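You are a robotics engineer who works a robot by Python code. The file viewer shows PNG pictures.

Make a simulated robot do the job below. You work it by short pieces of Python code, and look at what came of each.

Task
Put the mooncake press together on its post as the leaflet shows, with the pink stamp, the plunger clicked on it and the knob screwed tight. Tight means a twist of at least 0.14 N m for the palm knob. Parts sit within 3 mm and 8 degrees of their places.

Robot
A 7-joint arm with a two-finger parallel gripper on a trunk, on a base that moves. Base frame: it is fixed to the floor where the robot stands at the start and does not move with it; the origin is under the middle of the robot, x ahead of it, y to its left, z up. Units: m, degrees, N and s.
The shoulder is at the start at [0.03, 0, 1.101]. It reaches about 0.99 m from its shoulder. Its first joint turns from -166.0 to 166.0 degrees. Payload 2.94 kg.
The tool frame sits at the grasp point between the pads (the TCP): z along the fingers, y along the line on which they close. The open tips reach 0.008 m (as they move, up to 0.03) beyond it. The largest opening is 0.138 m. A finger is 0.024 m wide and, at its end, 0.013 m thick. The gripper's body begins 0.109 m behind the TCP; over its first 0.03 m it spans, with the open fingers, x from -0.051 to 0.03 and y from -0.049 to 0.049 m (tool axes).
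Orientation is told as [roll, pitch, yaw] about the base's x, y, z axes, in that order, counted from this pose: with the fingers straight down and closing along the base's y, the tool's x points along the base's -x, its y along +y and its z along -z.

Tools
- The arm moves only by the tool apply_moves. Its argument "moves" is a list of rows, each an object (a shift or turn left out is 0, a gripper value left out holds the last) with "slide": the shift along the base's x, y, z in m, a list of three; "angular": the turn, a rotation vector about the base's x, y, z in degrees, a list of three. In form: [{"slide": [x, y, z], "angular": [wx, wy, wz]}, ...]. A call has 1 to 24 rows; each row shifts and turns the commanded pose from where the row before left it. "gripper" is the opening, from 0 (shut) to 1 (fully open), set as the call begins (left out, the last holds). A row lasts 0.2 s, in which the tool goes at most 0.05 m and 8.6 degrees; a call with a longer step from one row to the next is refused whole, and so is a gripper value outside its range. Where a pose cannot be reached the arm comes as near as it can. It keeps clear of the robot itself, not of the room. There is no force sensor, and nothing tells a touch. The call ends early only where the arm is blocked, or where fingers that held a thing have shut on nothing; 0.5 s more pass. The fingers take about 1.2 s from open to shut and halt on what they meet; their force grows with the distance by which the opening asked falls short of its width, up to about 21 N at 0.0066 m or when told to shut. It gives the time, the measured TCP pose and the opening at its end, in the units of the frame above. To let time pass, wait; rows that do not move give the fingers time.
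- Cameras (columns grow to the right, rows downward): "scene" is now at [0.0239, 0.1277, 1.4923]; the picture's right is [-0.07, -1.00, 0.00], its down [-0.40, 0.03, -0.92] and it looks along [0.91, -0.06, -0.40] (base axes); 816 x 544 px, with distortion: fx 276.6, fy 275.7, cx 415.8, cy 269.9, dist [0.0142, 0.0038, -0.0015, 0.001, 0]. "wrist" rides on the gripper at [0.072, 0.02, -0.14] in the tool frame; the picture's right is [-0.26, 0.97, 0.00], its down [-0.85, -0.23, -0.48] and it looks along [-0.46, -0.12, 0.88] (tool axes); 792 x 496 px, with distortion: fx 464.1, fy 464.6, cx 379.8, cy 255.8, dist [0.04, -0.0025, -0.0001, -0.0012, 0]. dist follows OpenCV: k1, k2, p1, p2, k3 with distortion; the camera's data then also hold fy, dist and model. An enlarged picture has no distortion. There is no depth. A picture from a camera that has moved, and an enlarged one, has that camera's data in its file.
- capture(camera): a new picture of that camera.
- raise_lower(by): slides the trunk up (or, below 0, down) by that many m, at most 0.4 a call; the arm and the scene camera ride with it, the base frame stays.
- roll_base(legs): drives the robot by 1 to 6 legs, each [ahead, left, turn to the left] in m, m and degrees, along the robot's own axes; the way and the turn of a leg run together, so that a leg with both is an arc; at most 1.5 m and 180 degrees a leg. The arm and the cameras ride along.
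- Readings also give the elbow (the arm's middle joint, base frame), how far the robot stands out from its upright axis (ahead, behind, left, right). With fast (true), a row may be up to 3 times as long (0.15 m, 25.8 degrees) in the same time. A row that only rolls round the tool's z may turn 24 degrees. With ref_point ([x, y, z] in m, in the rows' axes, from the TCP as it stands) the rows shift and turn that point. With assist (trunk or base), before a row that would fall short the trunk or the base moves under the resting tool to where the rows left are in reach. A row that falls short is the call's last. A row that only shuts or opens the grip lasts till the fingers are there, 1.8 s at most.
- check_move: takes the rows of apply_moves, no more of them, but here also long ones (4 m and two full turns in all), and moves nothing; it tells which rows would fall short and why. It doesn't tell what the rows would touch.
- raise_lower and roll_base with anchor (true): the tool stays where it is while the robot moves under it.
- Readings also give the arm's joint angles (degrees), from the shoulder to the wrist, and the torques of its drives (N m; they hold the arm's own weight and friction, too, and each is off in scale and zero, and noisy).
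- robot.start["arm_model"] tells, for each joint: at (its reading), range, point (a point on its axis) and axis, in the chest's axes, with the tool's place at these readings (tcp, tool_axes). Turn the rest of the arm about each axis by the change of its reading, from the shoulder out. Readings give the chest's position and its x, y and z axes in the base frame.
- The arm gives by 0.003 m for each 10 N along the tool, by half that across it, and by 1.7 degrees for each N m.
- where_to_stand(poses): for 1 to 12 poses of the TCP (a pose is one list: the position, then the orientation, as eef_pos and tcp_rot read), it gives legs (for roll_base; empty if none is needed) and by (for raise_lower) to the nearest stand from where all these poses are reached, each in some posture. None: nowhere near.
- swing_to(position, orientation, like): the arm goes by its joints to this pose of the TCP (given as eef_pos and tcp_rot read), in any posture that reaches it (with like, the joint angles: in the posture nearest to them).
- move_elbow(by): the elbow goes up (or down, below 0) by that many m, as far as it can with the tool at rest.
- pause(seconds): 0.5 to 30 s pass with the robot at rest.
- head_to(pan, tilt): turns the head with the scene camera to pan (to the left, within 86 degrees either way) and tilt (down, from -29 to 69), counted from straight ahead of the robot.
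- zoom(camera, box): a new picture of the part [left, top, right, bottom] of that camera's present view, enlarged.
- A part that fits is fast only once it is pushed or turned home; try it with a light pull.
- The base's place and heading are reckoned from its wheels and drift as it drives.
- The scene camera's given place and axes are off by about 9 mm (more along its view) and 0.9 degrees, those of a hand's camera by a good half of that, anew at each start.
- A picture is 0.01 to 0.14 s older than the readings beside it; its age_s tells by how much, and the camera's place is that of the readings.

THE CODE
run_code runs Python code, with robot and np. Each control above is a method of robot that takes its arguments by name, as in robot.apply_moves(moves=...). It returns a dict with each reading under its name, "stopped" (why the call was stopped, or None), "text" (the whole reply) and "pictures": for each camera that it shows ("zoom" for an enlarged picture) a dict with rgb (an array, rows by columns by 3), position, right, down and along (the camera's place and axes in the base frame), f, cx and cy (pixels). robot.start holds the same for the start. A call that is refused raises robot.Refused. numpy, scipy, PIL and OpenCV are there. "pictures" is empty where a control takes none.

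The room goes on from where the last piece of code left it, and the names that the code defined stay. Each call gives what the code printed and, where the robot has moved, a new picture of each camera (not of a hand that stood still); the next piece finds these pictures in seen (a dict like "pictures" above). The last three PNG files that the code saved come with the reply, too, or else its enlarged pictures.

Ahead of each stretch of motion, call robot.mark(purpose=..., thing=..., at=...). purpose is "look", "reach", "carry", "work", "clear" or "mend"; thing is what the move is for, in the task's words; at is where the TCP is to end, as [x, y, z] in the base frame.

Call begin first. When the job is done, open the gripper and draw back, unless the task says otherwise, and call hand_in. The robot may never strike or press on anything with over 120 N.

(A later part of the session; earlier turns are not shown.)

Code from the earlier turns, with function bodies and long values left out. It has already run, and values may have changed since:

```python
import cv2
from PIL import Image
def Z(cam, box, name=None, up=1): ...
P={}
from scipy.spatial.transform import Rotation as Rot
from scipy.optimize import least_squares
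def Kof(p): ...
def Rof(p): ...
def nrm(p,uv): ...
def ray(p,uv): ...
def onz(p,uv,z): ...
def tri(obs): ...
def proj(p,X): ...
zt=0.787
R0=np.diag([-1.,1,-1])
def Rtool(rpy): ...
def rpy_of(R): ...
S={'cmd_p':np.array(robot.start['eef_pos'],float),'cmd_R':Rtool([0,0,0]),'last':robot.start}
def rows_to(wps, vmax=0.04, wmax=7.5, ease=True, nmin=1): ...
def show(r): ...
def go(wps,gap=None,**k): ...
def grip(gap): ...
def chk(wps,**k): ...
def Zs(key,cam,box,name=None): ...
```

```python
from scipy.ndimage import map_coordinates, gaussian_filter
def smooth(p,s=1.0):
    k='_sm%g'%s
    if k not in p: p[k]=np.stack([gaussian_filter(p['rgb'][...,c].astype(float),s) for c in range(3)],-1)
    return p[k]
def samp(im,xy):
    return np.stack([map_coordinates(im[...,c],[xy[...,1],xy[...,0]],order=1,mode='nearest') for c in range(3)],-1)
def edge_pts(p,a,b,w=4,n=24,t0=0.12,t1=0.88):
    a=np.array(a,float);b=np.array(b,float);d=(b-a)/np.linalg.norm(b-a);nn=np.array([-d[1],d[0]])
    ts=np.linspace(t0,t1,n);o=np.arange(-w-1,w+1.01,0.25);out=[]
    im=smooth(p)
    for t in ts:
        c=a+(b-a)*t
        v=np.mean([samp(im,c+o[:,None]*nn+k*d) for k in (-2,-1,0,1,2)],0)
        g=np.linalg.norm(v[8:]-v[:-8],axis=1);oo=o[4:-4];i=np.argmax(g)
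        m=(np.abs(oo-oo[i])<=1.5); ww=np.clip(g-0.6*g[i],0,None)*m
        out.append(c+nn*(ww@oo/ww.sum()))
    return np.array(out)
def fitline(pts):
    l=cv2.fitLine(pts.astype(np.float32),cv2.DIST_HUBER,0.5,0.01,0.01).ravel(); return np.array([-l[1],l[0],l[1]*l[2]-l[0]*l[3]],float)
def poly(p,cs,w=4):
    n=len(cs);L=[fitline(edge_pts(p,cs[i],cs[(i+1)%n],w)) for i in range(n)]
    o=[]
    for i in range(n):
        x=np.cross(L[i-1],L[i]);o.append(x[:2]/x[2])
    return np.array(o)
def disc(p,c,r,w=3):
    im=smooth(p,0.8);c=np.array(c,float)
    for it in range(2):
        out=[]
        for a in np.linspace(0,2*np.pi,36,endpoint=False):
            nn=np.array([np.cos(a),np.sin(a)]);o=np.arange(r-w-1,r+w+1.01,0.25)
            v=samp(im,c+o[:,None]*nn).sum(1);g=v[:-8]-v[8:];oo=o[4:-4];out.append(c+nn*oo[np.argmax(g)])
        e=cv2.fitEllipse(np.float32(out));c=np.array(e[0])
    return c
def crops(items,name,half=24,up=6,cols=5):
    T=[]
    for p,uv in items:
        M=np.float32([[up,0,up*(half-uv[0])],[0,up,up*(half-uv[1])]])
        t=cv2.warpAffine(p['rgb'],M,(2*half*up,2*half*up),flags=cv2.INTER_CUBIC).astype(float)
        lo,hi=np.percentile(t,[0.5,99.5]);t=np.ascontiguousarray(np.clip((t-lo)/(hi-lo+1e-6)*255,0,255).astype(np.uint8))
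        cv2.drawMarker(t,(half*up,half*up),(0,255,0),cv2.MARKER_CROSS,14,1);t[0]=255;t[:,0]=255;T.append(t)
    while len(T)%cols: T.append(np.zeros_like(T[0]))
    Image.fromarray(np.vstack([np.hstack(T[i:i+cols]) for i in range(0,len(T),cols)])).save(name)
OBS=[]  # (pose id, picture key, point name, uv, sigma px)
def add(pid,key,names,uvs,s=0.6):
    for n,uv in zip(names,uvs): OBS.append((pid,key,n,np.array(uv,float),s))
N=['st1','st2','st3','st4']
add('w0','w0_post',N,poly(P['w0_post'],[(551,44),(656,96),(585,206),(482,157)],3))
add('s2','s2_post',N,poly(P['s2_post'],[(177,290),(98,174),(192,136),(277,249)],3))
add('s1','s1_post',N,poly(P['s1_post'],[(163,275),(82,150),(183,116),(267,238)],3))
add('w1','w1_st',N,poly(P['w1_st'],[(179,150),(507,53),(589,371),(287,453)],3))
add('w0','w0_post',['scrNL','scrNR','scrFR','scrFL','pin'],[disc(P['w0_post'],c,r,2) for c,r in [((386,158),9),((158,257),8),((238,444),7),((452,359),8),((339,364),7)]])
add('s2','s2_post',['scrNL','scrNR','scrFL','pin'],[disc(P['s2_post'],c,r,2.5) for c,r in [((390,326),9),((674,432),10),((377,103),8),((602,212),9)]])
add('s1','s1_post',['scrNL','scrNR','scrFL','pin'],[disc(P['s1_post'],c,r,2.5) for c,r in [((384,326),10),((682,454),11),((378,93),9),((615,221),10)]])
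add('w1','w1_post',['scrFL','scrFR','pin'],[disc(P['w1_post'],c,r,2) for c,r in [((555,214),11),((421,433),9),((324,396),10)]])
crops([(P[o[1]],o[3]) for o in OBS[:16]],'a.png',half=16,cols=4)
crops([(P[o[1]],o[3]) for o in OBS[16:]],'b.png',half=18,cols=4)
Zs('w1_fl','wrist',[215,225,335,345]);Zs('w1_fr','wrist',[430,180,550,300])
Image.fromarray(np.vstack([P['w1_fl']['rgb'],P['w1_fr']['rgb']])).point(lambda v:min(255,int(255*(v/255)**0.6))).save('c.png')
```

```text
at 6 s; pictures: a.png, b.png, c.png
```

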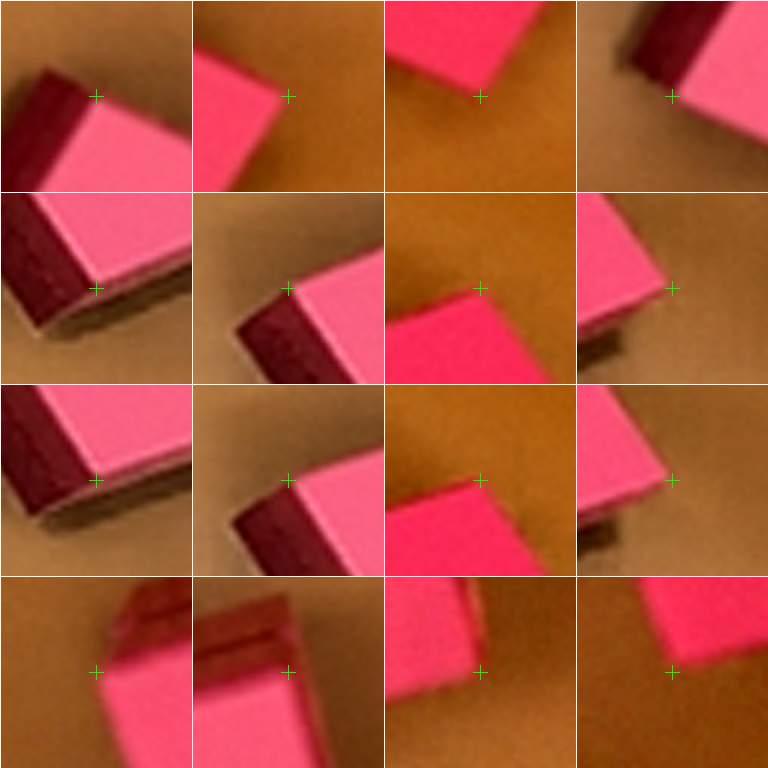

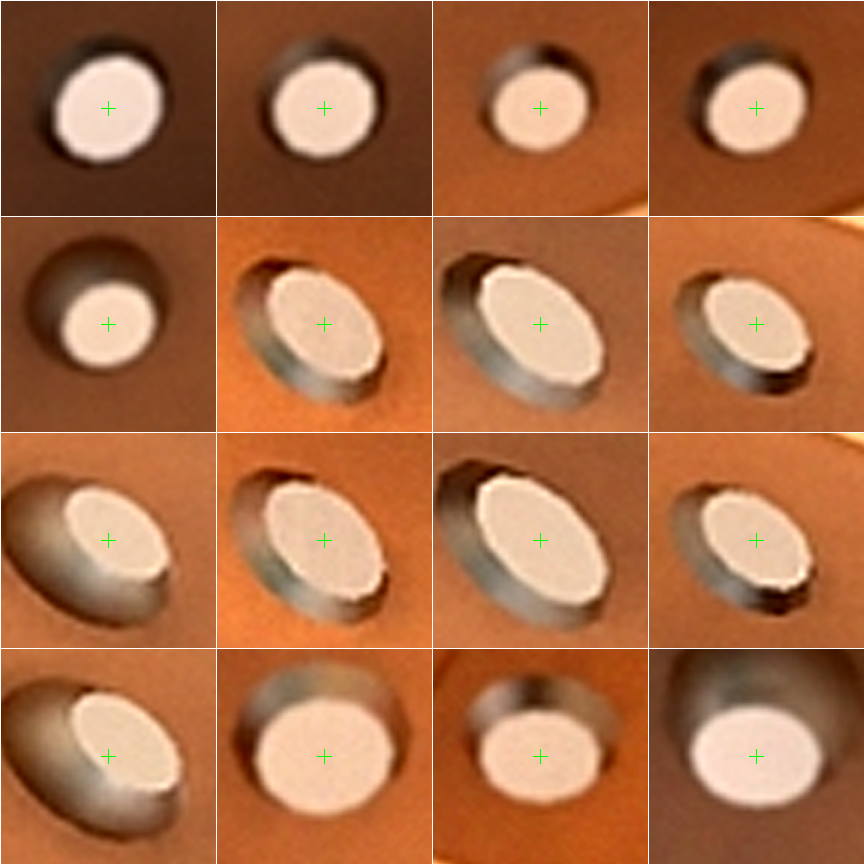

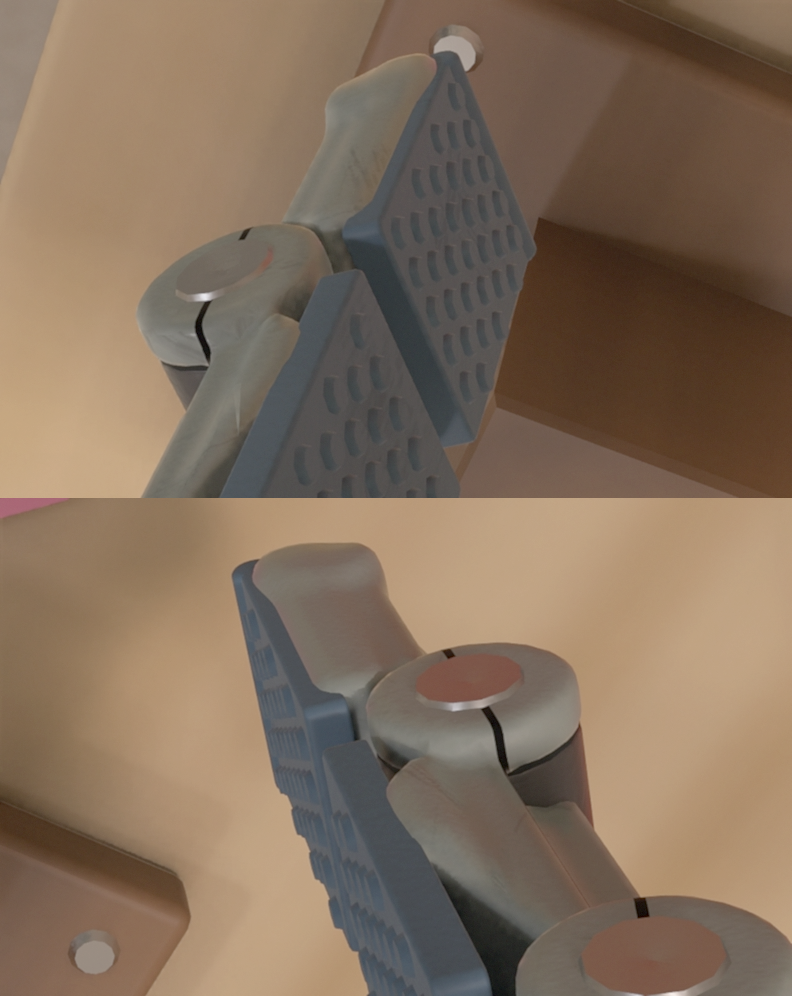

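```python
for i,o in enumerate(OBS):
    if o[2]=='pin' and o[0]=='s2': OBS[i]=(o[0],o[1],o[2],o[3]+[0.3,-1.0],o[4])
    if o[2]=='pin' and o[0]=='s1': OBS[i]=(o[0],o[1],o[2],o[3]+[2.8,-2.3],o[4])
# nominal wrist camera in the tool frame
Rtc=Rtool([0,0,0]).T@Rof(P['w0']); ttc=Rtool([0,0,0]).T@(P['w0']['position']-np.array([0.2806,-0.2154,1.1406]))
Rtc1=Rtool([-0.1,0,-39.4]).T@Rof(P['w1']); ttc1=Rtool([-0.1,0,-39.4]).T@(P['w1']['position']-np.array(S['last']['eef_pos']))
print(ttc,ttc1,Rot.from_matrix(Rtc1@Rtc.T).as_rotvec(degrees=True))
def corr(p,c,e=None):
    q={k:v for k,v in p.items()}
    R=Rof(p); pos=np.array(p['position'])+R@c[:3]; R=R@Rot.from_rotvec(c[3:]).as_matrix()
    if e is not None: pos=pos+e[:3]; R=Rot.from_rotvec(e[3:]).as_matrix()@R
    q['position']=pos;q['right'],q['down'],q['along']=R.T; return q
def toolcam(p):
    q=dict(p);q['position']=ttc;q['right'],q['down'],q['along']=Rtc.T;return q
def sq(c,yaw,h,z,sx,sy):
    a=np.radians(yaw);return np.array([c[0]+h*(sx*np.cos(a)-sy*np.sin(a)),c[1]+h*(sx*np.sin(a)+sy*np.cos(a)),z])
SG={'NL':(-1,1),'NR':(-1,-1),'FR':(1,-1),'FL':(1,1),'1':(-1,-1),'2':(-1,1),'3':(1,1),'4':(1,-1)}
V0={'cw':(np.zeros(6),[.003,.003,.005,.006,.006,.006]),'cs':(np.zeros(6),[.006,.006,.009,.01,.01,.01]),
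 'post':([0.4308,-0.1291,10,0.0435,0.807,0.86],None),'stamp':([0.3935,-0.026,-39.3,0.022,0.795],None),
 'fin':([0.012,0.0332,0.025,0.0,0.013,0.043,-0.005],[0.0004,0.0004,1,1,1,1,1])}
def pt(n,V):
    if n.startswith('scr'): v=V['post'];return sq(v[:2],v[2],v[3],v[4],*SG[n[3:]])
    if n=='pin': v=V['post'];return np.array([v[0],v[1],v[5]])
    if n.startswith('st'): v=V['stamp'];return sq(v[:2],v[2],v[3],v[4],*SG[n[2:]])
    return V[n]
TOBS=[('w1_fl',lambda V:[V['fin'][0],-V['fin'][1],V['fin'][2]],(458,52),3),('w1_fl',lambda V:[-V['fin'][0],-V['fin'][1],V['fin'][2]],(538,250),3),
('w1_fl',lambda V:[V['fin'][0],-V['fin'][1],V['fin'][3]],(379,228),3),('w1_fl',lambda V:[-V['fin'][0],-V['fin'][1],V['fin'][3]],(477,443),3),
('w1_fr',lambda V:[V['fin'][0],V['fin'][1],V['fin'][2]],(231,68),3),('w1_fr',lambda V:[-V['fin'][0],V['fin'][1],V['fin'][2]],(275,287),3),('w1_fr',lambda V:[V['fin'][0],V['fin'][1],V['fin'][3]],(306,214),3),
('w1_fl',lambda V:[V['fin'][4],-V['fin'][5],V['fin'][6]],(224,266),2),('w1_fr',lambda V:[V['fin'][4],V['fin'][5],V['fin'][6]],(469,180),2)]
def BA(verbose=True):
    for o in OBS:
        k='e_'+o[0]
        if k not in V0: V0[k]=(np.zeros(6),[.0002]*3+[.0005]*3)
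    ks=list(V0);x0=np.concatenate([np.array(V0[k][0],float) for k in ks]);ix={};i=0
    for k in ks: ix[k]=slice(i,i+len(V0[k][0]));i=ix[k].stop
    un=lambda x:{k:x[ix[k]] for k in ks}
    def res(x,det=False):
        V=un(x);r=[];G={}
        for o in OBS: G.setdefault((o[0],o[1]),[]).append(o)
        for (pid,key),os in G.items():
            q=corr(P[key],V['cw'] if pid[0]=='w' else V['cs'],V['e_'+pid])
            d=proj(q,[pt(o[2],V) for o in os])-np.array([o[3] for o in os])
            r.append((d/np.array([o[4] for o in os])[:,None]).ravel())
            if det: print(key,np.round(d.ravel(),1))
        for key,fn,uv,s in TOBS:
            d=proj(corr(toolcam(P[key]),V['cw']),fn(V))[0]-uv;r.append(d/s)
            if det: print(key,np.round(d,1),end='; ')
        for k in ks:
            if V0[k][1] is not None: r.append((V[k]-np.array(V0[k][0]))/np.array(V0[k][1]))
        return np.concatenate(r)
    s=least_squares(res,x0,x_scale='jac',loss='soft_l1',f_scale=2)
    V=un(s.x);sd=un(np.sqrt(np.diag(np.linalg.pinv(s.jac.T@s.jac,rcond=1e-18))))
    if verbose:
        res(s.x,True);print()
        for k in ks: print(k,V[k],'+-',sd[k]) if not k.startswith('e_') else print(k,V[k])
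    return V
V=BA()
```

```text
[ 0.0718  0.0188 -0.1405] [ 0.0722  0.0196 -0.1393] [-0.0547 -0.0388 -0.0199]
w0_post [-0.   0.1  0.1 -0.1  0.   0.4 -0.2  0.2 -0.  -0.1  0.1 -0.3  0.1 -0.   0.2  0.2 -0.4 -0.3]
s2_post [-0.2 -0.2  0.   0.1 -0.   0.2 -0.2 -0.1 -0.1 -0.  -0.1 -0.  -0.2  0.2  0.8 -0.2]
s1_post [-0.1 -0.3  0.2  0.3  0.   0.1 -0.   0.  -0.1 -0.1  0.1 -0.3 -0.1  0.2 -0.   0. ]
w1_st [ 0.1  0.2 -0.1 -0.3  0.1  0.2 -0.2 -0.1]
w1_post [-0.1  0.1  0.2  0.3  0.2 -0.2]
w1_fl [-6.3 -1.5]; w1_fl [-5.9 -0.9]; w1_fl [ 4.4 -2.9]; w1_fl [4.8 3.7]; w1_fr [ 3.4 -0.3]; w1_fr [ 5.2 -2.8]; w1_fr [-14.1   5.1]; w1_fl [0.1 0.4]; w1_fr [-0.1 -0.4]; 
cw [ 0.0019 -0.0037 -0.0156  0.0041  0.0026  0.001 ] +- [0.0003 0.0026 0.0048 0.0018 0.0016 0.0016]
cs [ 0.008   0.0026  0.0104 -0.0108 -0.0063 -0.0096] +- [0.0023 0.0038 0.0044 0.0024 0.0028 0.0025]
post [ 0.4223 -0.122   9.8512  0.0431  0.8206  0.8687] +- [0.0005 0.0006 0.1207 0.0001 0.0054 0.0054]
stamp [  0.381   -0.0214 -38.513    0.022    0.8127] +- [0.0005 0.0007 0.118  0.0001 0.0054]
fin [ 0.0118  0.0334  0.0172 -0.0158  0.0122  0.047  -0.0171] +- [0.0002 0.0003 0.0055 0.0054 0.0007 0.0006 0.0056]
e_w0 [-0.     -0.     -0.      0.      0.     -0.0001]
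e_s2 [-0.     -0.      0.     -0.      0.     -0.0001]
e_s1 [ 0.      0.     -0.      0.      0.      0.0001]
e_w1 [ 0.      0.      0.     -0.     -0.0001  0.0001]
at 6 s; pictures: none, as the robot has not moved
```

```python
def subpic(p,box,up):
    # enlarged crop with own intrinsics (keeps distortion)
    l,t,rr,b=box;M=np.float32([[up,0,-up*l],[0,up,-up*t]])
    q={k:v for k,v in p.items() if not k.startswith('_sm')}
    q['rgb']=cv2.warpAffine(p['rgb'],M,(int((rr-l)*up),int((b-t)*up)),flags=cv2.INTER_CUBIC)
    q['f']=p['f']*up;q['fy']=p.get('fy',p['f'])*up;q['cx']=(p['cx']-l)*up;q['cy']=(p['cy']-t)*up;return q
def gam(im,g=0.6): return (255*(im/255.)**g).astype(np.uint8)
P['w0_fl']=subpic(P['w0'],[70,270,230,400],5);P['w0_fr']=subpic(P['w0'],[545,175,705,305],5)
Image.fromarray(gam(P['w0_fl']['rgb'])).save('a.png');Image.fromarray(gam(P['w0_fr']['rgb'])).save('b.png')
r=robot.capture(camera='wrist');print(r.keys(),r['text'],r['pictures']['wrist']['position'],S['last']['pictures'].get('wrist',{}).get('position'),robot.start['pictures']['wrist']['position'])
print(S['last']['text'])
```

```text
dict_keys(['stopped', 'text', 'taken', 'pictures']) taken [0.35   0.034  1.0588] None [ 0.2088 -0.1966  1.2811]
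time_s: 5.6
eef_pos: [0.3932, -0.0272, 0.9195]
tcp_rot: [-0.1, 0.0, -39.4]
finger_gap: 0.0663
joint angles: [20.3, 14.2, 17.8, 127.5, -7.0, 39.3, 41.8]
joint torques: [0.16, -16.07, 0.74, -3.49, -0.01, -0.02, -0.03]
elbow: [0.1435, -0.0326, 1.4398]
joints allow a turn about the tool's z of: [140.0, -270.0]
trunk travel left (down, up): [-0.321, 0.133]
robot x, y, heading: [0.0012, 0.0009, 0.0]
stands out: [0.446, 0.283, 0.29, 0.283]
chest position: [0.0002, -0.0004, 1.1005]
chest axes: [[1.0, 0.0, 0.0001], [0.0, 1.0, 0.0001], [-0.0001, -0.0001, 1.0]]
head pan, tilt: [31.7, 48.2]
at 6 s; pictures: a.png, b.png
```

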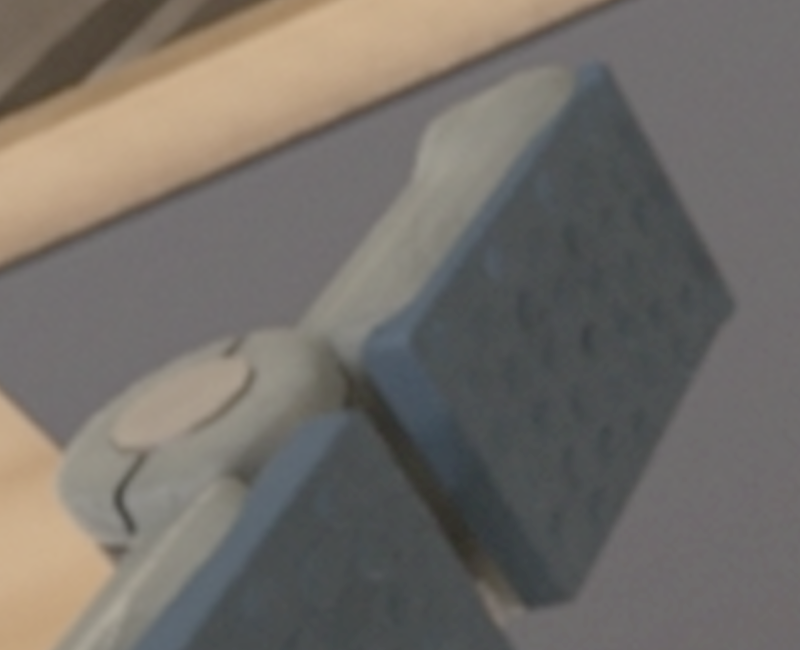

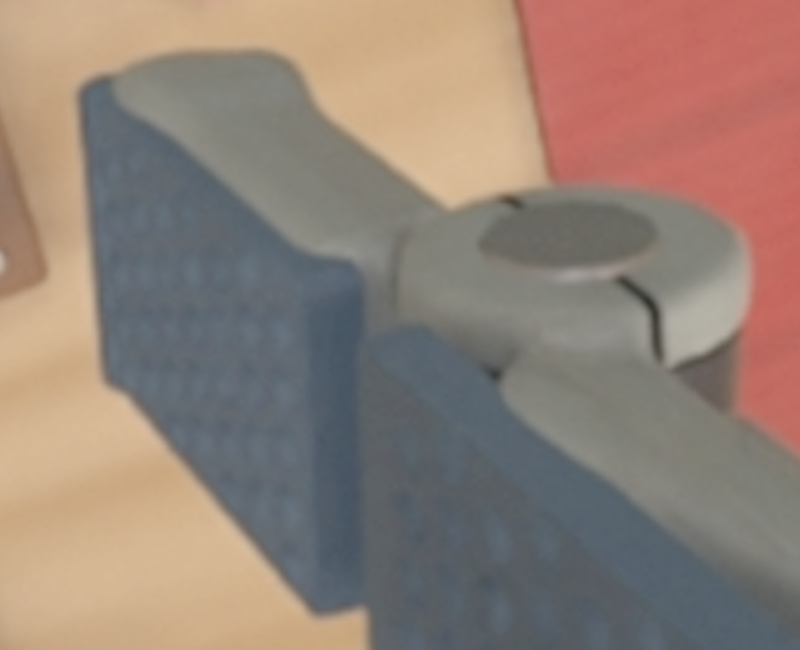

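```python
ttc=np.array([0.072,0.0197,-0.14])
Rtc=Rot.from_matrix([Rtc,Rtc1]).mean().as_matrix()
# fin: half width, tip half gap, tip z ; fs: pad length, base extra half gap, cap x, cap dy, cap dz, base half width
V0['fin']=([0.0332,0.025],[0.0005,1]);V0['fin0']=([0.069,0.008],[0.0005,0.0007])
V0['fs']=([0.033,0.0,0.012,0.014,0.034,0.012],[1,0.003,1,1,1,0.0004])
def fp(k,sx,sy,base): return lambda V:[sx*V['fs'][5],sy*(V[k][0]+base*V['fs'][1]),V[k][1]-base*V['fs'][0]]
def cap(k,sy): return lambda V:[V['fs'][2],sy*(V[k][0]+V['fs'][3]),V[k][1]-V['fs'][4]]
TOBS=[('w1_fl',fp('fin',1,-1,0),(458,52),3),('w1_fl',fp('fin',-1,-1,0),(538,250),3),('w1_fl',fp('fin',1,-1,1),(379,228),3),('w1_fl',fp('fin',-1,-1,1),(477,443),3),
('w1_fr',fp('fin',1,1,0),(231,68),3),('w1_fr',fp('fin',-1,1,0),(275,287),3),('w1_fr',fp('fin',1,1,1),(306,214),3),
('w1_fl',cap('fin',-1),(224,266),1.5),('w1_fr',cap('fin',1),(469,180),1.5),
('w0_fl',fp('fin0',1,-1,0),(605,62),4),('w0_fl',fp('fin0',-1,-1,0),(738,305),4),('w0_fl',fp('fin0',1,-1,1),(405,335),4),('w0_fl',fp('fin0',-1,-1,1),(571,602),4),
('w0_fr',fp('fin0',1,1,0),(80,84),4),('w0_fr',fp('fin0',-1,1,0),(104,381),4),('w0_fr',fp('fin0',1,1,1),(303,284),4),('w0_fr',fp('fin0',-1,1,1),(315,617),4),
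('w0_fl',cap('fin0',-1),(181,402),2.5),('w0_fr',cap('fin0',1),(568,235),2.5)]
V=BA()
print('tool-frame shift',Rtc@V['cw'][:3],np.degrees(Rtc@V['cw'][3:]))
```

```text
w0_post [ 0.   0.1  0.  -0.1 -0.   0.3 -0.1  0.2 -0.  -0.2  0.1 -0.3  0.1  0.   0.   0.1 -0.2 -0.3]
s2_post [-0.1 -0.2  0.   0.2 -0.   0.2 -0.2 -0.1 -0.1  0.1 -0.1 -0.1 -0.2  0.1  0.7 -0.1]
s1_post [-0.1 -0.3  0.2  0.3  0.1  0.1 -0.  -0.  -0.1 -0.   0.1 -0.3 -0.   0.1 -0.1  0.1]
w1_st [ 0.1  0.2  0.  -0.4  0.   0.1 -0.3 -0.1]
w1_post [-0.2  0.   0.   0.4  0.4 -0.1]
w1_fl [-0.9 -0.7]; w1_fl [-1.8 -1.8]; w1_fl [-1.  -4.4]; w1_fl [-2.1 -0.9]; w1_fr [-0.2  3.3]; w1_fr [ 1.  -1.5]; w1_fr [-2.8 -0.2]; w1_fl [-1.3  0.8]; w1_fr [-1.6  0.6]; w0_fl [3.  1.5]; w0_fl [1.3 0.6]; w0_fl [0.4 0.9]; w0_fl [2.9 1.7]; w0_fr [-1.5  2.4]; w0_fr [ 0.9 -0.7]; w0_fr [-0.1 -1.9]; w0_fr [3.8 4. ]; w0_fl [ 2.9 -2.1]; w0_fr [ 3.1 -0.9]; 
cw [ 0.0005 -0.0082 -0.0089  0.0043  0.005   0.0005] +- [0.0003 0.0004 0.0013 0.0015 0.0014 0.0008]
cs [ 0.0076  0.0081  0.0151 -0.0114 -0.0075 -0.0097] +- [0.0021 0.0022 0.0022 0.0024 0.0027 0.0022]
post [ 0.4214 -0.122   9.92    0.0432  0.8122  0.8605] +- [0.0004 0.0005 0.0866 0.0001 0.0012 0.0012]
stamp [  0.3799  -0.0213 -38.4413   0.022    0.8045] +- [0.0004 0.0005 0.0855 0.0001 0.0013]
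fin [0.0334 0.0279] +- [0.0002 0.0007]
e_w0 [-0.     -0.     -0.     -0.0001  0.0001 -0.0001]
e_s2 [-0.     -0.      0.     -0.0001  0.     -0.0001]
e_s1 [ 0.      0.     -0.      0.0001  0.      0.0001]
e_w1 [ 0.      0.      0.     -0.0001 -0.0001  0.0001]
fin0 [0.0692 0.0079] +- [0.0004 0.0007]
fs [0.0324 0.0014 0.0132 0.0138 0.036  0.0118] +- [0.0003 0.0002 0.0003 0.0003 0.0005 0.0001]
tool-frame shift [ 0.0109  0.0035 -0.0039] [-0.3193  0.1675 -0.1103]
at 6 s; pictures: none, as the robot has not moved
```

```python
def C(key):
    p=P[key] if isinstance(key,str) else key
    w=(key[0]=='w')
    return corr(p,V['cw'] if w else V['cs'],V.get('e_'+key.split('_')[0]))
def zat(p,uv,xy):
    o,d=ray(p,uv);t=((np.array(xy)[:2]-o[:2])@d[:2])/(d[:2]@d[:2]);X=o+t*d;return round(X[2],4),round(1000*np.linalg.norm(X[:2]-np.array(xy)[:2]),2)
ob={(o[1],o[2]):o[3] for o in OBS}
print('stamp bottom',zat(C('s2_post'),ob['s2_post','st2']+np.array([-54,42])/6,pt('st2',V)),zat(C('s2_post'),ob['s2_post','st1']+np.array([-58,42])/6,pt('st1',V)),zat(C('w0_post'),ob['w0_post','st1']+np.array([-49,-29])/6,pt('st1',V)))
for n,obs in {'FL':[('w0_post',(415,386)),('s2_post',(515,131)),('w1_post',(444,353))],'FR':[('w0_post',(297,432)),('s2_post',(662,177)),('w1_post',(375,471))],'NL':[('w0_post',(380,281)),('s2_post',(526,254))],
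 'FLb':[('s2_post',(441,177)),('w1_post',(451,242))],'NLb':[('s2_post',(450,292)),('w1_post',(300,185)),('w0_post',(347,235))],
 'boss':[('w1_st',(388,283)),('w0_post',(578,134)),('s2_post',(198,200))]}.items():
    print(n,tri([(C(k),uv) for k,uv in obs]))
print('spr top',tri([(C('w0_spr'),(438,376)),(C('s2_spr'),(524,203))]))
print('knob',tri([(C('w0_knob'),(387,396)),(C('s2_knob'),(513,161))]))
print('bar',tri([(C('w0_knob'),(374,164)),(C('s2_knob'),(420,380))]))
print([onz(C('w1_st'),uv,0.811) for uv in [(319,236),(427,207),(457,314)]])
```

```text
stamp bottom (np.float64(0.7968), np.float64(0.27)) (np.float64(0.7966), np.float64(0.15)) (np.float64(0.7968), np.float64(0.06))
FL (array([ 0.4387, -0.0969,  0.8568]), [0.17, 0.3, 0.23])
FR (array([ 0.4466, -0.1395,  0.8567]), [0.45, 1.21, 0.86])
NL (array([ 0.396 , -0.104 ,  0.8557]), [1.03, 1.03])
FLb (array([ 0.4399, -0.097 ,  0.8096]), [0.33, 0.33])
NLb (array([ 0.3961, -0.1039,  0.8115]), [0.31, 0.05, 0.35])
boss (array([ 0.3798, -0.0212,  0.8141]), [0.12, 0.24, 0.2])
spr top (array([ 0.5804, -0.104 ,  0.8493]), [0.3, 0.3])
knob (array([ 0.4841, -0.2964,  0.8216]), [0.68, 0.68])
bar (array([ 0.4108, -0.2794,  0.807 ]), [0.26, 0.26])
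[array([ 0.3696, -0.022 ,  0.811 ]), array([ 0.3788, -0.0109,  0.811 ]), array([ 0.3901, -0.0201,  0.811 ])]
at 6 s; pictures: none, as the robot has not moved
```

```python
def camtcp(p):
    R=Rof(p)@Rtc.T; return np.array(p['position'])-R@ttc,R
def autobox(cam,X,m=12):
    p=robot.capture(camera=cam)['pictures'][cam];q=corr(p,V['cw'] if cam=='wrist' else V['cs']);uv=proj(q,X);h,w=p['rgb'].shape[:2]
    return [max(0,uv[:,0].min()-m),max(0,uv[:,1].min()-m),min(w-1,uv[:,0].max()+m),min(h-1,uv[:,1].max()+m)]
robot.mark(purpose="reach", thing="pink stamp", at=[0.3799,-0.0213,0.828])
r=go([([0.3801,-0.0208,0.846],Rtool([0,0,-38.4]))],gap=0.058,vmax=0.035)
p=Zs('w2_st','wrist',autobox('wrist',[pt(n,V) for n in N]),'a.png')
t,R=camtcp(p);print(t,rpy_of(R))
uv=proj(C('w2_st'),[pt(n,V) for n in N]);uv2=poly(p,poly(p,uv,8),3);print(uv,uv2)
crops([(p,u) for u in uv2],'b.png',cols=4,half=16)
```

```text
t 6.7 pos [0.3807, -0.0219, 0.8457] rot [-0.3, 0.1, -38.3] gap 0.0585 stopped None | err mm [ 0.6 -1.1 -0.3]
   q [16.0, 23.5, 14.0, 131.8, -12.8, 26.1, 46.8] tau [0.09, -18.19, 0.62, -2.44, -0.02, 0.02, -0.06]
    ["joints allow a turn about the tool's z of: [200.0, -270.0]"]
[ 0.3811 -0.0203  0.8448] [ -0.2181   0.0579 -38.3344]
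[[173.3501 141.2752]
 [543.7912  46.0678]
 [624.5452 376.7451]
 [286.5625 454.8605]] [[162.6531 139.8189]
 [545.9114  54.4462]
 [626.2251 385.0574]
 [276.9699 457.2832]]
at 7 s; pictures: scene, wrist, a.png, b.png
```

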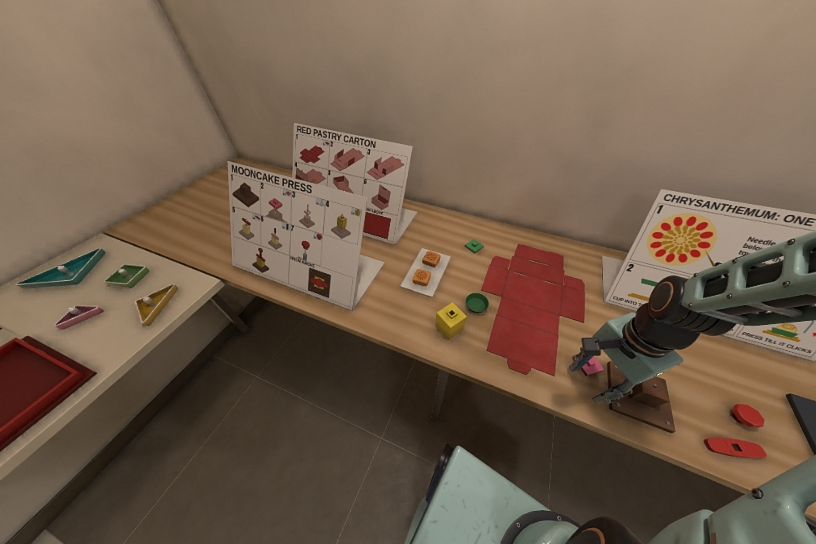

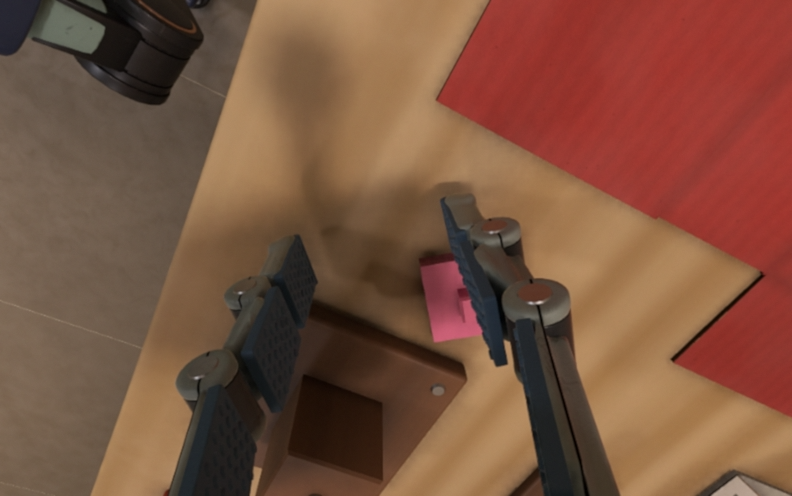

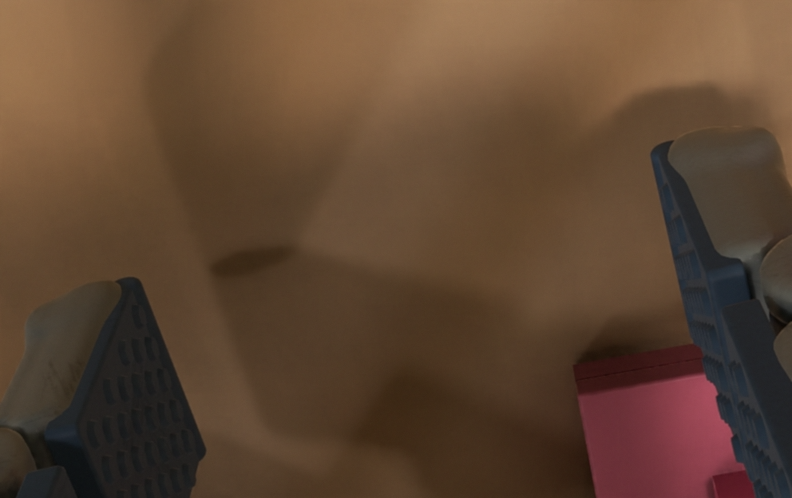

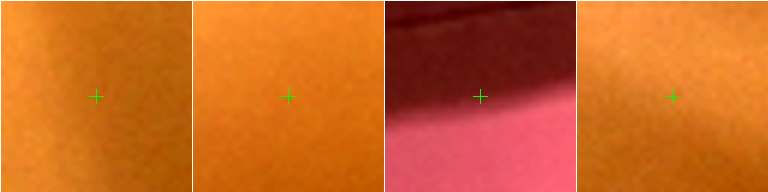

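```python
P['w2']=seen['wrist'];P['s4']=seen['scene']
Zs('w2_st','wrist',[370,240,540,410],'a.png')
Zs('s2_st2','scene',[555,335,665,415],'b.png')
print('scrFL predicted',proj(C('w2_st'),pt('scrFL',V)), 'old stamp in scene',proj(C('s2_st2'),[pt(n,V) for n in N]))
t,R=camtcp(P['w2'])
print('tips in scene',proj(C('s2_st2'),[t+R@np.array([sx*0.012,sy*0.029,0.029]) for sx in (1,-1) for sy in (1,-1)]))
```

```text
scrFL predicted [[338.5884 442.6371]] old stamp in scene [[228.4948 424.467 ]
 [136.2419 292.5943]
 [243.8345 249.5821]
 [339.4949 377.4455]]
tips in scene [[158.9709 246.1928]
 [284.6136 419.7315]
 [217.85   222.8168]
 [345.9822 393.3923]]
at 7 s; pictures: a.png, b.png
```

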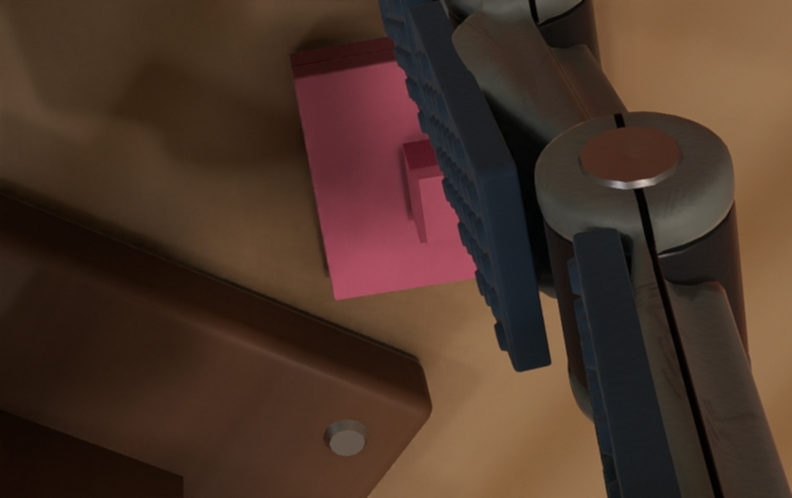

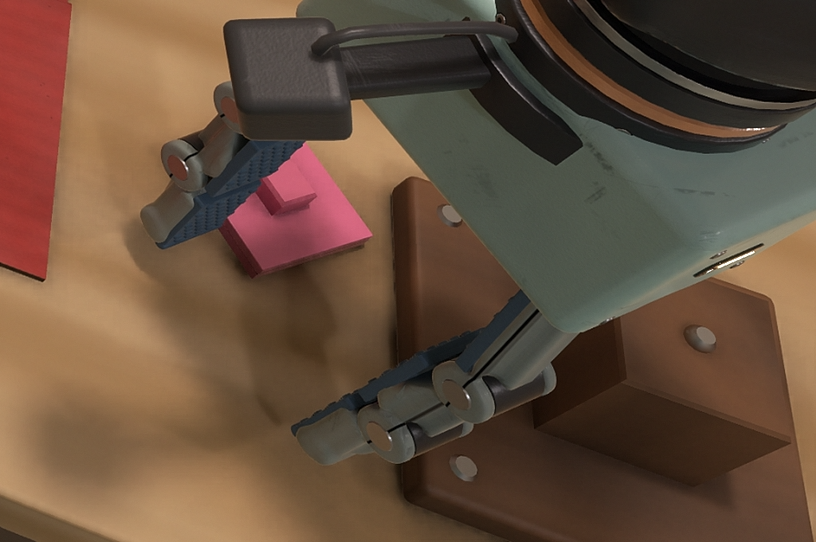

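```python
for k in ['s2','s3_f','s4']: print(P[k]['position'],P[k]['along'])
for k,uvs in [('w2_st',[(296,79),(335,299)]),('s2_st2',[(263,271),(372,236),(305,141)])]:
    X=[onz(C(k),uv,0.8045) for uv in uvs];d=X[1]-X[0];print(X,np.linalg.norm(d),np.degrees(np.arctan2(d[1],d[0])),(X[0]+X[1])/2+np.array([-d[1],d[0],0])/2)
print(onz(C('w2_st'),(347,439),0.8122),pt('scrFL',V))
```

```text
[-0.0059  0.1809  1.4505] [ 0.5666  0.3505 -0.7457]
[-0.006   0.1808  1.4505] [ 0.5667  0.3505 -0.7457]
[-0.0058  0.1808  1.4505] [ 0.5665  0.3505 -0.7458]
[array([ 0.4082, -0.0231,  0.8045]), array([ 0.4405, -0.0525,  0.8045])] 0.04369885685434754 -42.34132409867738 [ 0.4391 -0.0216  0.8045]
[array([ 0.4066, -0.0246,  0.8045]), array([ 0.4391, -0.0535,  0.8045]), array([ 0.463 , -0.0282,  0.8045])] 0.043496075401443145 -41.71646577645171 [ 0.4374 -0.0228  0.8045]
[ 0.4571 -0.0705  0.8122] [ 0.4564 -0.072   0.8122]
at 7 s; pictures: none, as the robot has not moved
```

```python
robot.mark(purpose="reach", thing="pink stamp", at=[0.438,-0.0228,0.828])
r=go([([0.395,-0.021,0.857],Rtool([0,0,-39.5])),([0.425,-0.0215,0.857],Rtool([0,0,-41.5])),([0.4375,-0.022,0.846],Rtool([0,0,-42]))],gap=0.055,vmax=0.022)
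V0['stamp2']=([0.438,-0.0228,-42],None);V['stamp2']=np.array(V0['stamp2'][0])
_pt0=pt
def pt(n,V):
    if n.startswith('su'): v=V['stamp2'];return sq(v[:2],v[2],V['stamp'][3],V['stamp'][4],*SG[n[2:]])
    return _pt0(n,V)
N2=['su1','su2','su3','su4']
p=Zs('w3_st','wrist',autobox('wrist',[pt(n,V) for n in N2]),'a.png')
t,R=camtcp(p);print(t,rpy_of(R))
uv=proj(C('w3_st'),[pt(n,V) for n in N2]);print(uv)
```

```text
t 8.0 pos [0.4373, -0.0222, 0.8453] rot [-0.1, 0.2, -41.7] gap 0.0553 stopped None | err mm [-0.2 -0.2 -0.7]
   q [15.6, 29.2, 14.6, 120.8, -13.6, 31.9, 50.6] tau [-0.24, -20.86, 0.67, -2.88, -0.12, -0.01, 0.04]
    ["joints allow a turn about the tool's z of: [190.0, -270.0]"]
[ 0.4389 -0.0217  0.8458] [ -0.2548   0.2016 -41.6397]
[[171.7789 138.8656]
 [546.1106  44.4832]
 [625.9825 378.9006]
 [284.2288 456.3881]]
at 8 s; pictures: scene, wrist, a.png
```

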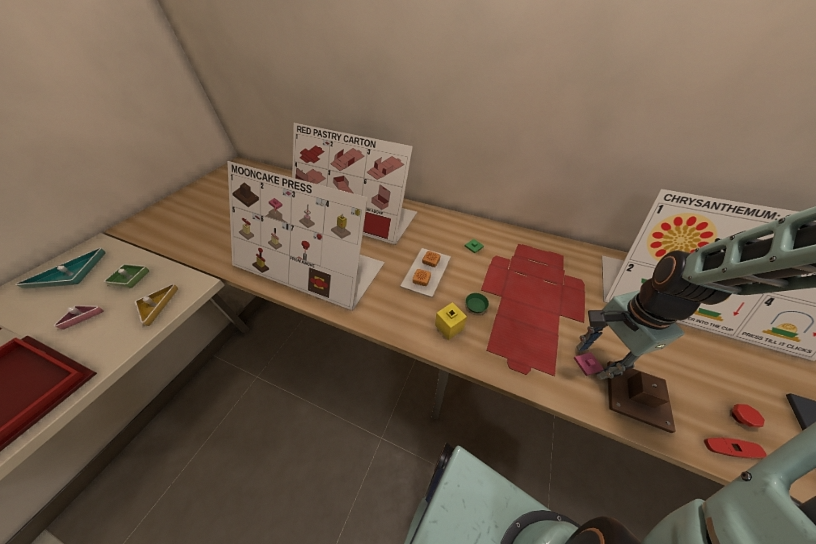

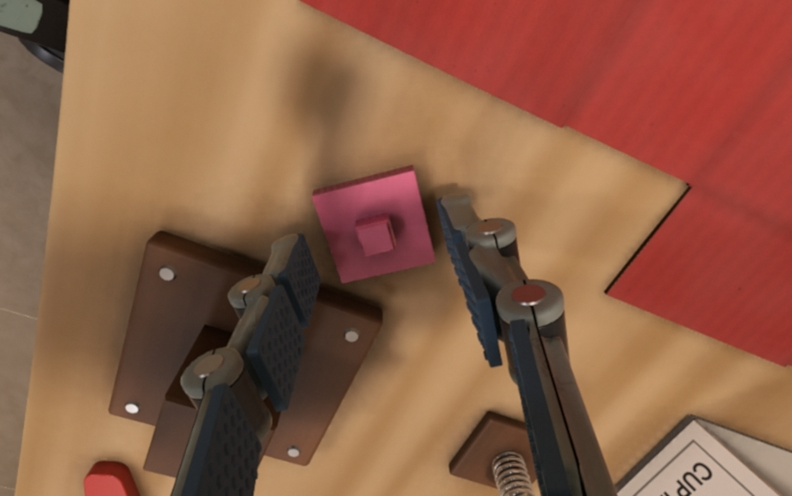

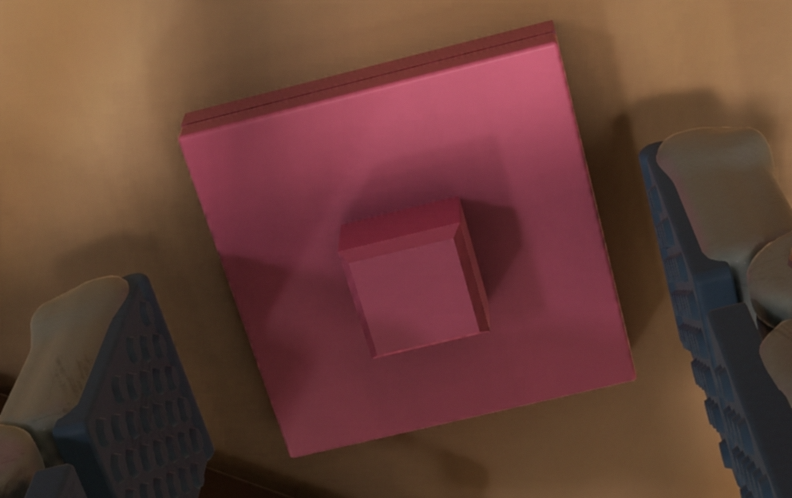

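```python
uv2=poly(P['w3_st'],[(181,138),(557,42),(636,380),(291,457)],3)
add('w3','w3_st',N2,uv2,0.8)
Zs('w3_post','wrist',[100,255,400,470])
def add_discs(pid,key,names,s=0.6,search=14):
    p=P[key];q=C(key);out=[]
    for n in names:
        X=pt(n,V);uv=proj(q,X)[0];r=p['f']*(0.0024 if n!='pin' else 0.002)/((X-q['position'])@q['along'])
        g=smooth(p,1.0)[...,2];g=gaussian_filter(g,r*0.6)-gaussian_filter(g,r*1.5)
        x0,y0=max(0,int(uv[0])-search),max(0,int(uv[1])-search);sub=g[y0:y0+2*search+1,x0:x0+2*search+1];j,i=np.unravel_index(np.argmax(sub),sub.shape)
        c=disc(p,(x0+i,y0+j),r,max(2,0.3*r));add(pid,key,[n],[c],s);out.append((p,c));print(n,uv,c)
    return out
it=add_discs('w3','w3_post',['scrNL','scrNR','scrFR','scrFL'])+add_discs('w2','w2_st',['scrFL'])
add('w2','w2_st',['su1','su4'],[(296,79),(335,299)],1.5)
add('s2','s2_st2',['su1','su4'],[(263,271),(372,236)],1.5)
EEF={'w0':[0.2806,-0.2154,1.1406],'w1':P['w1_st']['tcp'],'w2':P['w2_st']['tcp'],'w3':P['w3_st']['tcp']}
def eprior(pid,key,eef=None):
    t,R=camtcp(P[key]);d=np.array(P[key]['tcp'] if eef is None else eef)-t
    V0['e_'+pid]=(np.r_[d/2,0,0,0],[.0004]*3+[.0007]*3);V['e_'+pid]=V0['e_'+pid][0].copy();return d
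for pid,key in [('w0','w0'),('w1','w1'),('w2','w2'),('w3','w3_st')]: print(eprior(pid,key,EEF[pid]))
V0['cw']=(np.zeros(6),[.005,.005,.008,.008,.008,.008])
V=BA()
crops(it+[(P['w3_st'],u) for u in uv2],'a.png',half=18)
def TC(key): return corr(toolcam(P[key]),V['cw'])
def pnp(key,obj,uv,x0=None):
    q=TC(key);obj=np.array(obj,float)
    f=lambda x:(proj(q,x[:3]+Rot.from_rotvec(x[3:]).apply(obj@R0))-np.array(uv)).ravel()
    s=least_squares(f,np.array([0,0,0.03,0,0,0.]) if x0 is None else x0,x_scale='jac')
    print('in tool: pos mm',s.x[:3]*1000,'rot',np.degrees(s.x[3:]),'rms',np.sqrt(np.mean(s.fun**2)));return s.x
SQ=lambda h,z=0:[[-h,-h,z],[-h,h,z],[h,h,z],[h,-h,z]]
x=pnp('w3_st',SQ(0.022),uv2)
```

```text
scrNL [199.9835  41.3396] [200.0423  44.1424]
scrNR [123.0334 347.9384] [123.4244 352.5701]
scrFR [490.8611 453.3343] [494.0094 457.5051]
scrFL [624.2457 186.667 ] [628.2162 189.3964]
scrFL [338.5884 442.6371] [346.6888 442.5421]
[-0.0001  0.001  -0.0005]
[ 0.0001 -0.0001  0.0007]
[-0.0004 -0.0016  0.0009]
[-0.0016 -0.0005 -0.0005]
w0_post [ 0.1  0.1  0.1 -0.1 -0.1  0.3 -0.1  0.2 -0.1 -0.1  0.  -0.1  0.1 -0.  -0.  -0.1 -0.  -0.2]
s2_post [-0.1 -0.2  0.   0.2  0.   0.2 -0.1 -0.1  0.   0.2 -0.  -0.1 -0.2  0.2  0.6  0. ]
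s1_post [-0.1 -0.3  0.2  0.3  0.1  0.   0.  -0.1  0.   0.1  0.1 -0.4 -0.1  0.2 -0.2  0.2]
w1_st [-0.3  0.2  0.2 -0.6  0.3  0.2 -0.4  0.2]
w1_post [-0.2 -0.1  0.   0.2  0.6  0. ]
w3_st [ 0.4  0.4  0.1  0.  -1.6 -0.1  0.8 -0.4]
w3_post [ 0.2 -0.1 -0.3 -0.1 -0.2 -0.   0.2  0.2]
w2_st [ 0.1 -0.  -1.9 -1.   0.1  0.9]
s2_st2 [-1.5 -1.2  0.2 -0.9]
w1_fl [-1.3 -0.9]; w1_fl [-2.1 -1.8]; w1_fl [-0.9 -4.3]; w1_fl [-1.9 -0.8]; w1_fr [-0.3  3.2]; w1_fr [ 0.7 -1.5]; w1_fr [-2.4 -0.2]; w1_fl [-1.3  0.8]; w1_fr [-1.5  0.6]; w0_fl [2.3 1.3]; w0_fl [0.9 0.6]; w0_fl [0.7 1. ]; w0_fl [3.5 1.7]; w0_fr [-1.4  2.3]; w0_fr [ 0.6 -0.9]; w0_fr [ 0.4 -1.9]; w0_fr [3.6 3.7]; w0_fl [ 2.8 -2. ]; w0_fr [ 3.  -0.9]; 
cw [ 0.0002 -0.0085 -0.0085  0.0026  0.0066  0.0007] +- [0.0003 0.0004 0.0012 0.0013 0.0013 0.0008]
cs [ 0.0087  0.0078  0.0159 -0.0114 -0.008  -0.0101] +- [0.002  0.0022 0.0021 0.0024 0.0027 0.0021]
post [ 0.4215 -0.1212  9.9896  0.043   0.8137  0.8617] +- [0.0004 0.0005 0.074  0.0001 0.0012 0.0012]
stamp [  0.3801  -0.0209 -38.4056   0.0219   0.806 ] +- [0.0004 0.0005 0.0895 0.0001 0.0012]
fin [0.0333 0.0278] +- [0.0002 0.0007]
e_w0 [-0.0001  0.0005 -0.0003  0.0001 -0.     -0.0001]
e_s2 [-0. -0.  0. -0. -0. -0.]
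e_s1 [ 0.     -0.     -0.      0.      0.      0.0001]
e_w1 [0.0001 0.0004 0.0008 0.     0.0001 0.0003]
fin0 [0.0691 0.0079] +- [0.0004 0.0007]
fs [0.0322 0.0014 0.0132 0.0137 0.0359 0.0118] +- [0.0003 0.0002 0.0003 0.0003 0.0005 0.0001]
stamp2 [  0.4379  -0.022  -41.971 ] +- [0.0004 0.0005 0.1158]
e_w2 [-0.0005 -0.0009  0.0004 -0.0001  0.0002 -0.    ]
e_w3 [-0.0005 -0.0006 -0.0006 -0.0001 -0.0001 -0.0003]
in tool: pos mm [ 0.473   0.0263 39.2028] rot [-0.4573 -0.1177  0.2665] rms 0.47390927591460635
at 8 s; pictures: a.png
```

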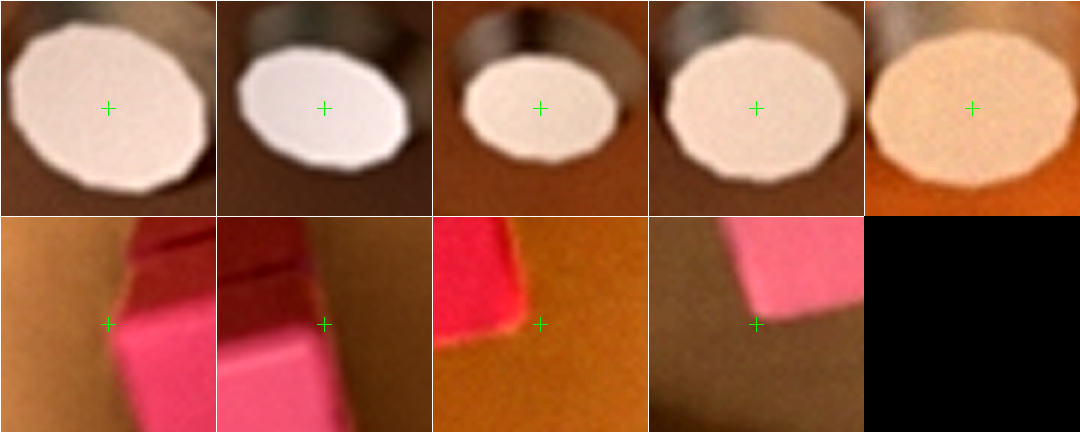

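```python
r=go([(S['cmd_p']+[-0.0003,0.0002,-0.016],Rtool([0,0,-42.1]))],vmax=0.01,ease=False)
r=grip(0.037)
p=Zs('w4_st','wrist',[285,160,485,320],'a.png')
print(proj(TC('w4_st'),np.array(SQ(0.022))@R0+[0,0,0.0232]))
Zs('s2_g','scene',[560,335,650,400],'b.png');
```

```text
t 8.8 pos [0.4381, -0.0223, 0.8311] rot [-0.2, 0.1, -42.2] gap 0.0553 stopped None | err mm [ 0.9 -0.5  1.1]
   q [14.6, 31.2, 13.4, 120.9, -14.4, 29.5, 51.7] tau [0.22, -21.44, 1.03, -2.63, -0.03, 0.02, -0.03]
    ["joints allow a turn about the tool's z of: [190.0, -270.0]"]
t 9.3 pos [0.4381, -0.0222, 0.8313] rot [-0.2, 0.1, -42.2] gap 0.0439 stopped None | err mm [ 0.9 -0.4  1.3]
   q [14.6, 31.2, 13.5, 121.0, -14.3, 29.5, 51.7] tau [0.21, -20.56, 0.7, -2.53, -0.07, 0.08, 0.0]
    ["joints allow a turn about the tool's z of: [190.0, -270.0]"]
[[150.5787 163.9702]
 [495.7346  75.629 ]
 [568.625  376.299 ]
 [256.3722 447.9093]]
at 9 s; pictures: scene, wrist, a.png, b.png
```

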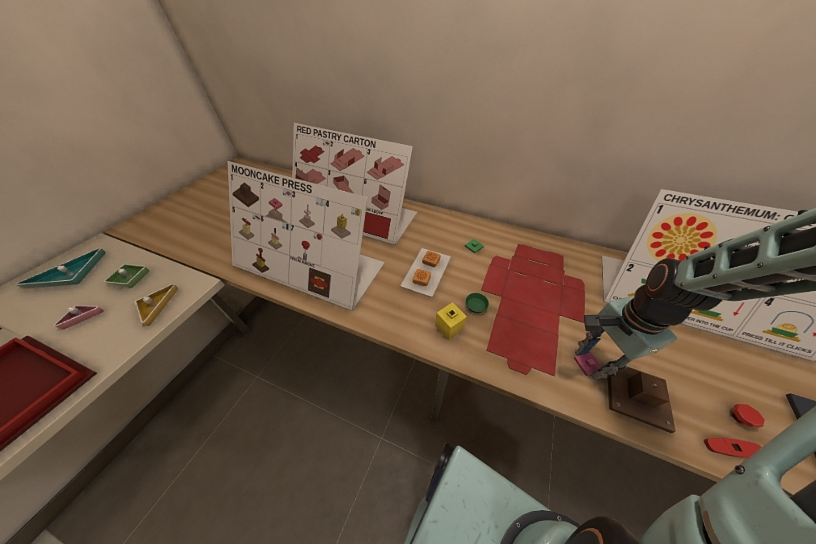

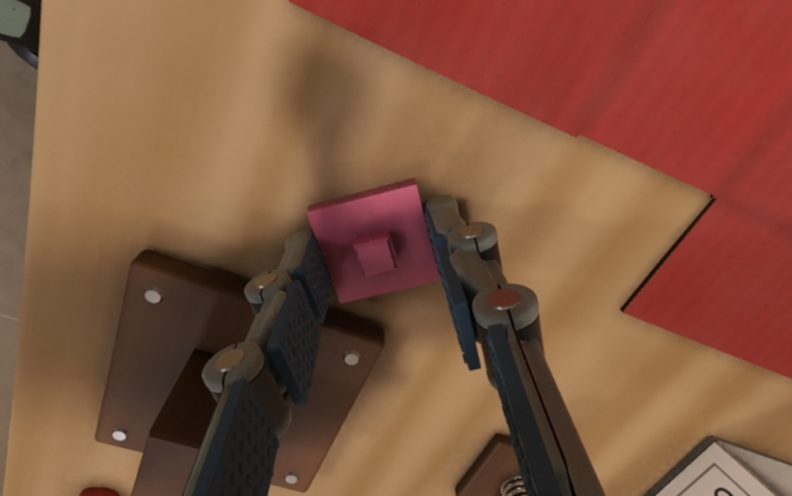

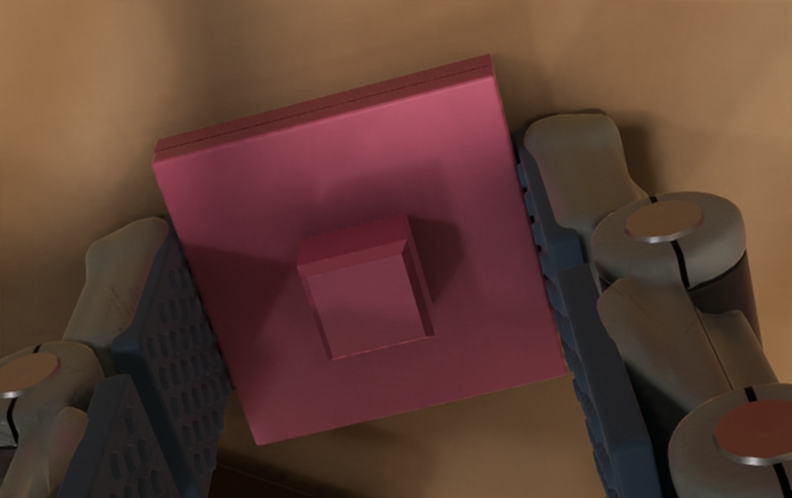

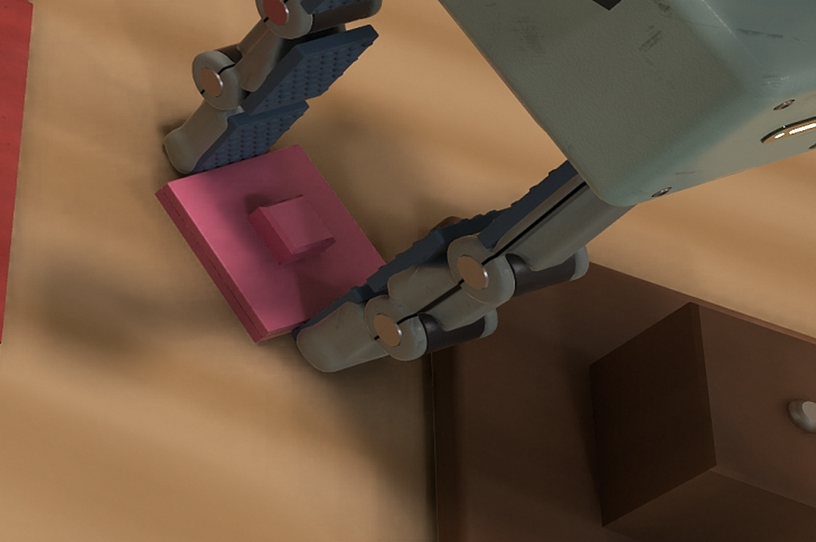

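```python
uv=poly(P['w4_st'],[(153,162),(495,75),(569,373),(257,445)],3);x=pnp('w4_st',SQ(0.022),uv)
robot.mark(purpose="carry", thing="pink stamp", at=[0.4215,-0.1212,0.890])
c=S['cmd_p']
r=go([(c+[0,0,0.03],None),([0.433,-0.045,0.905],Rtool([0,0,-25])),([0.424,-0.105,0.912],Rtool([0,0,5])),([0.4215,-0.1212,0.901],Rtool([0,0,10]))],vmax=0.035)
p=Zs('w5_st','wrist',[285,160,485,320],'a.png')
uv=poly(p,uv,3);x=pnp('w5_st',SQ(0.022),uv)
Zs('s2_g','scene',[600,340,700,430],'b.png');
```

```text
in tool: pos mm [-0.1504 -0.1397 24.0182] rot [-0.4388 -0.1722 -0.1772] rms 0.15248606334748674
t 11.7 pos [0.4204, -0.121, 0.9008] rot [-0.1, -0.1, 9.8] gap 0.0439 stopped None | err mm [-1.1  0.2 -0.2]
   q [39.5, 23.2, 25.9, 119.8, -15.6, 40.0, -13.3] tau [0.3, -18.35, 2.08, -3.88, 0.02, 0.07, -0.06]
    ["joints allow a turn about the tool's z of: [250.0, -200.0]"]
in tool: pos mm [-0.5589 -0.1967 24.5264] rot [0.5605 0.7532 0.248 ] rms 0.9299033640140231
at 12 s; pictures: scene, wrist, a.png, b.png
```

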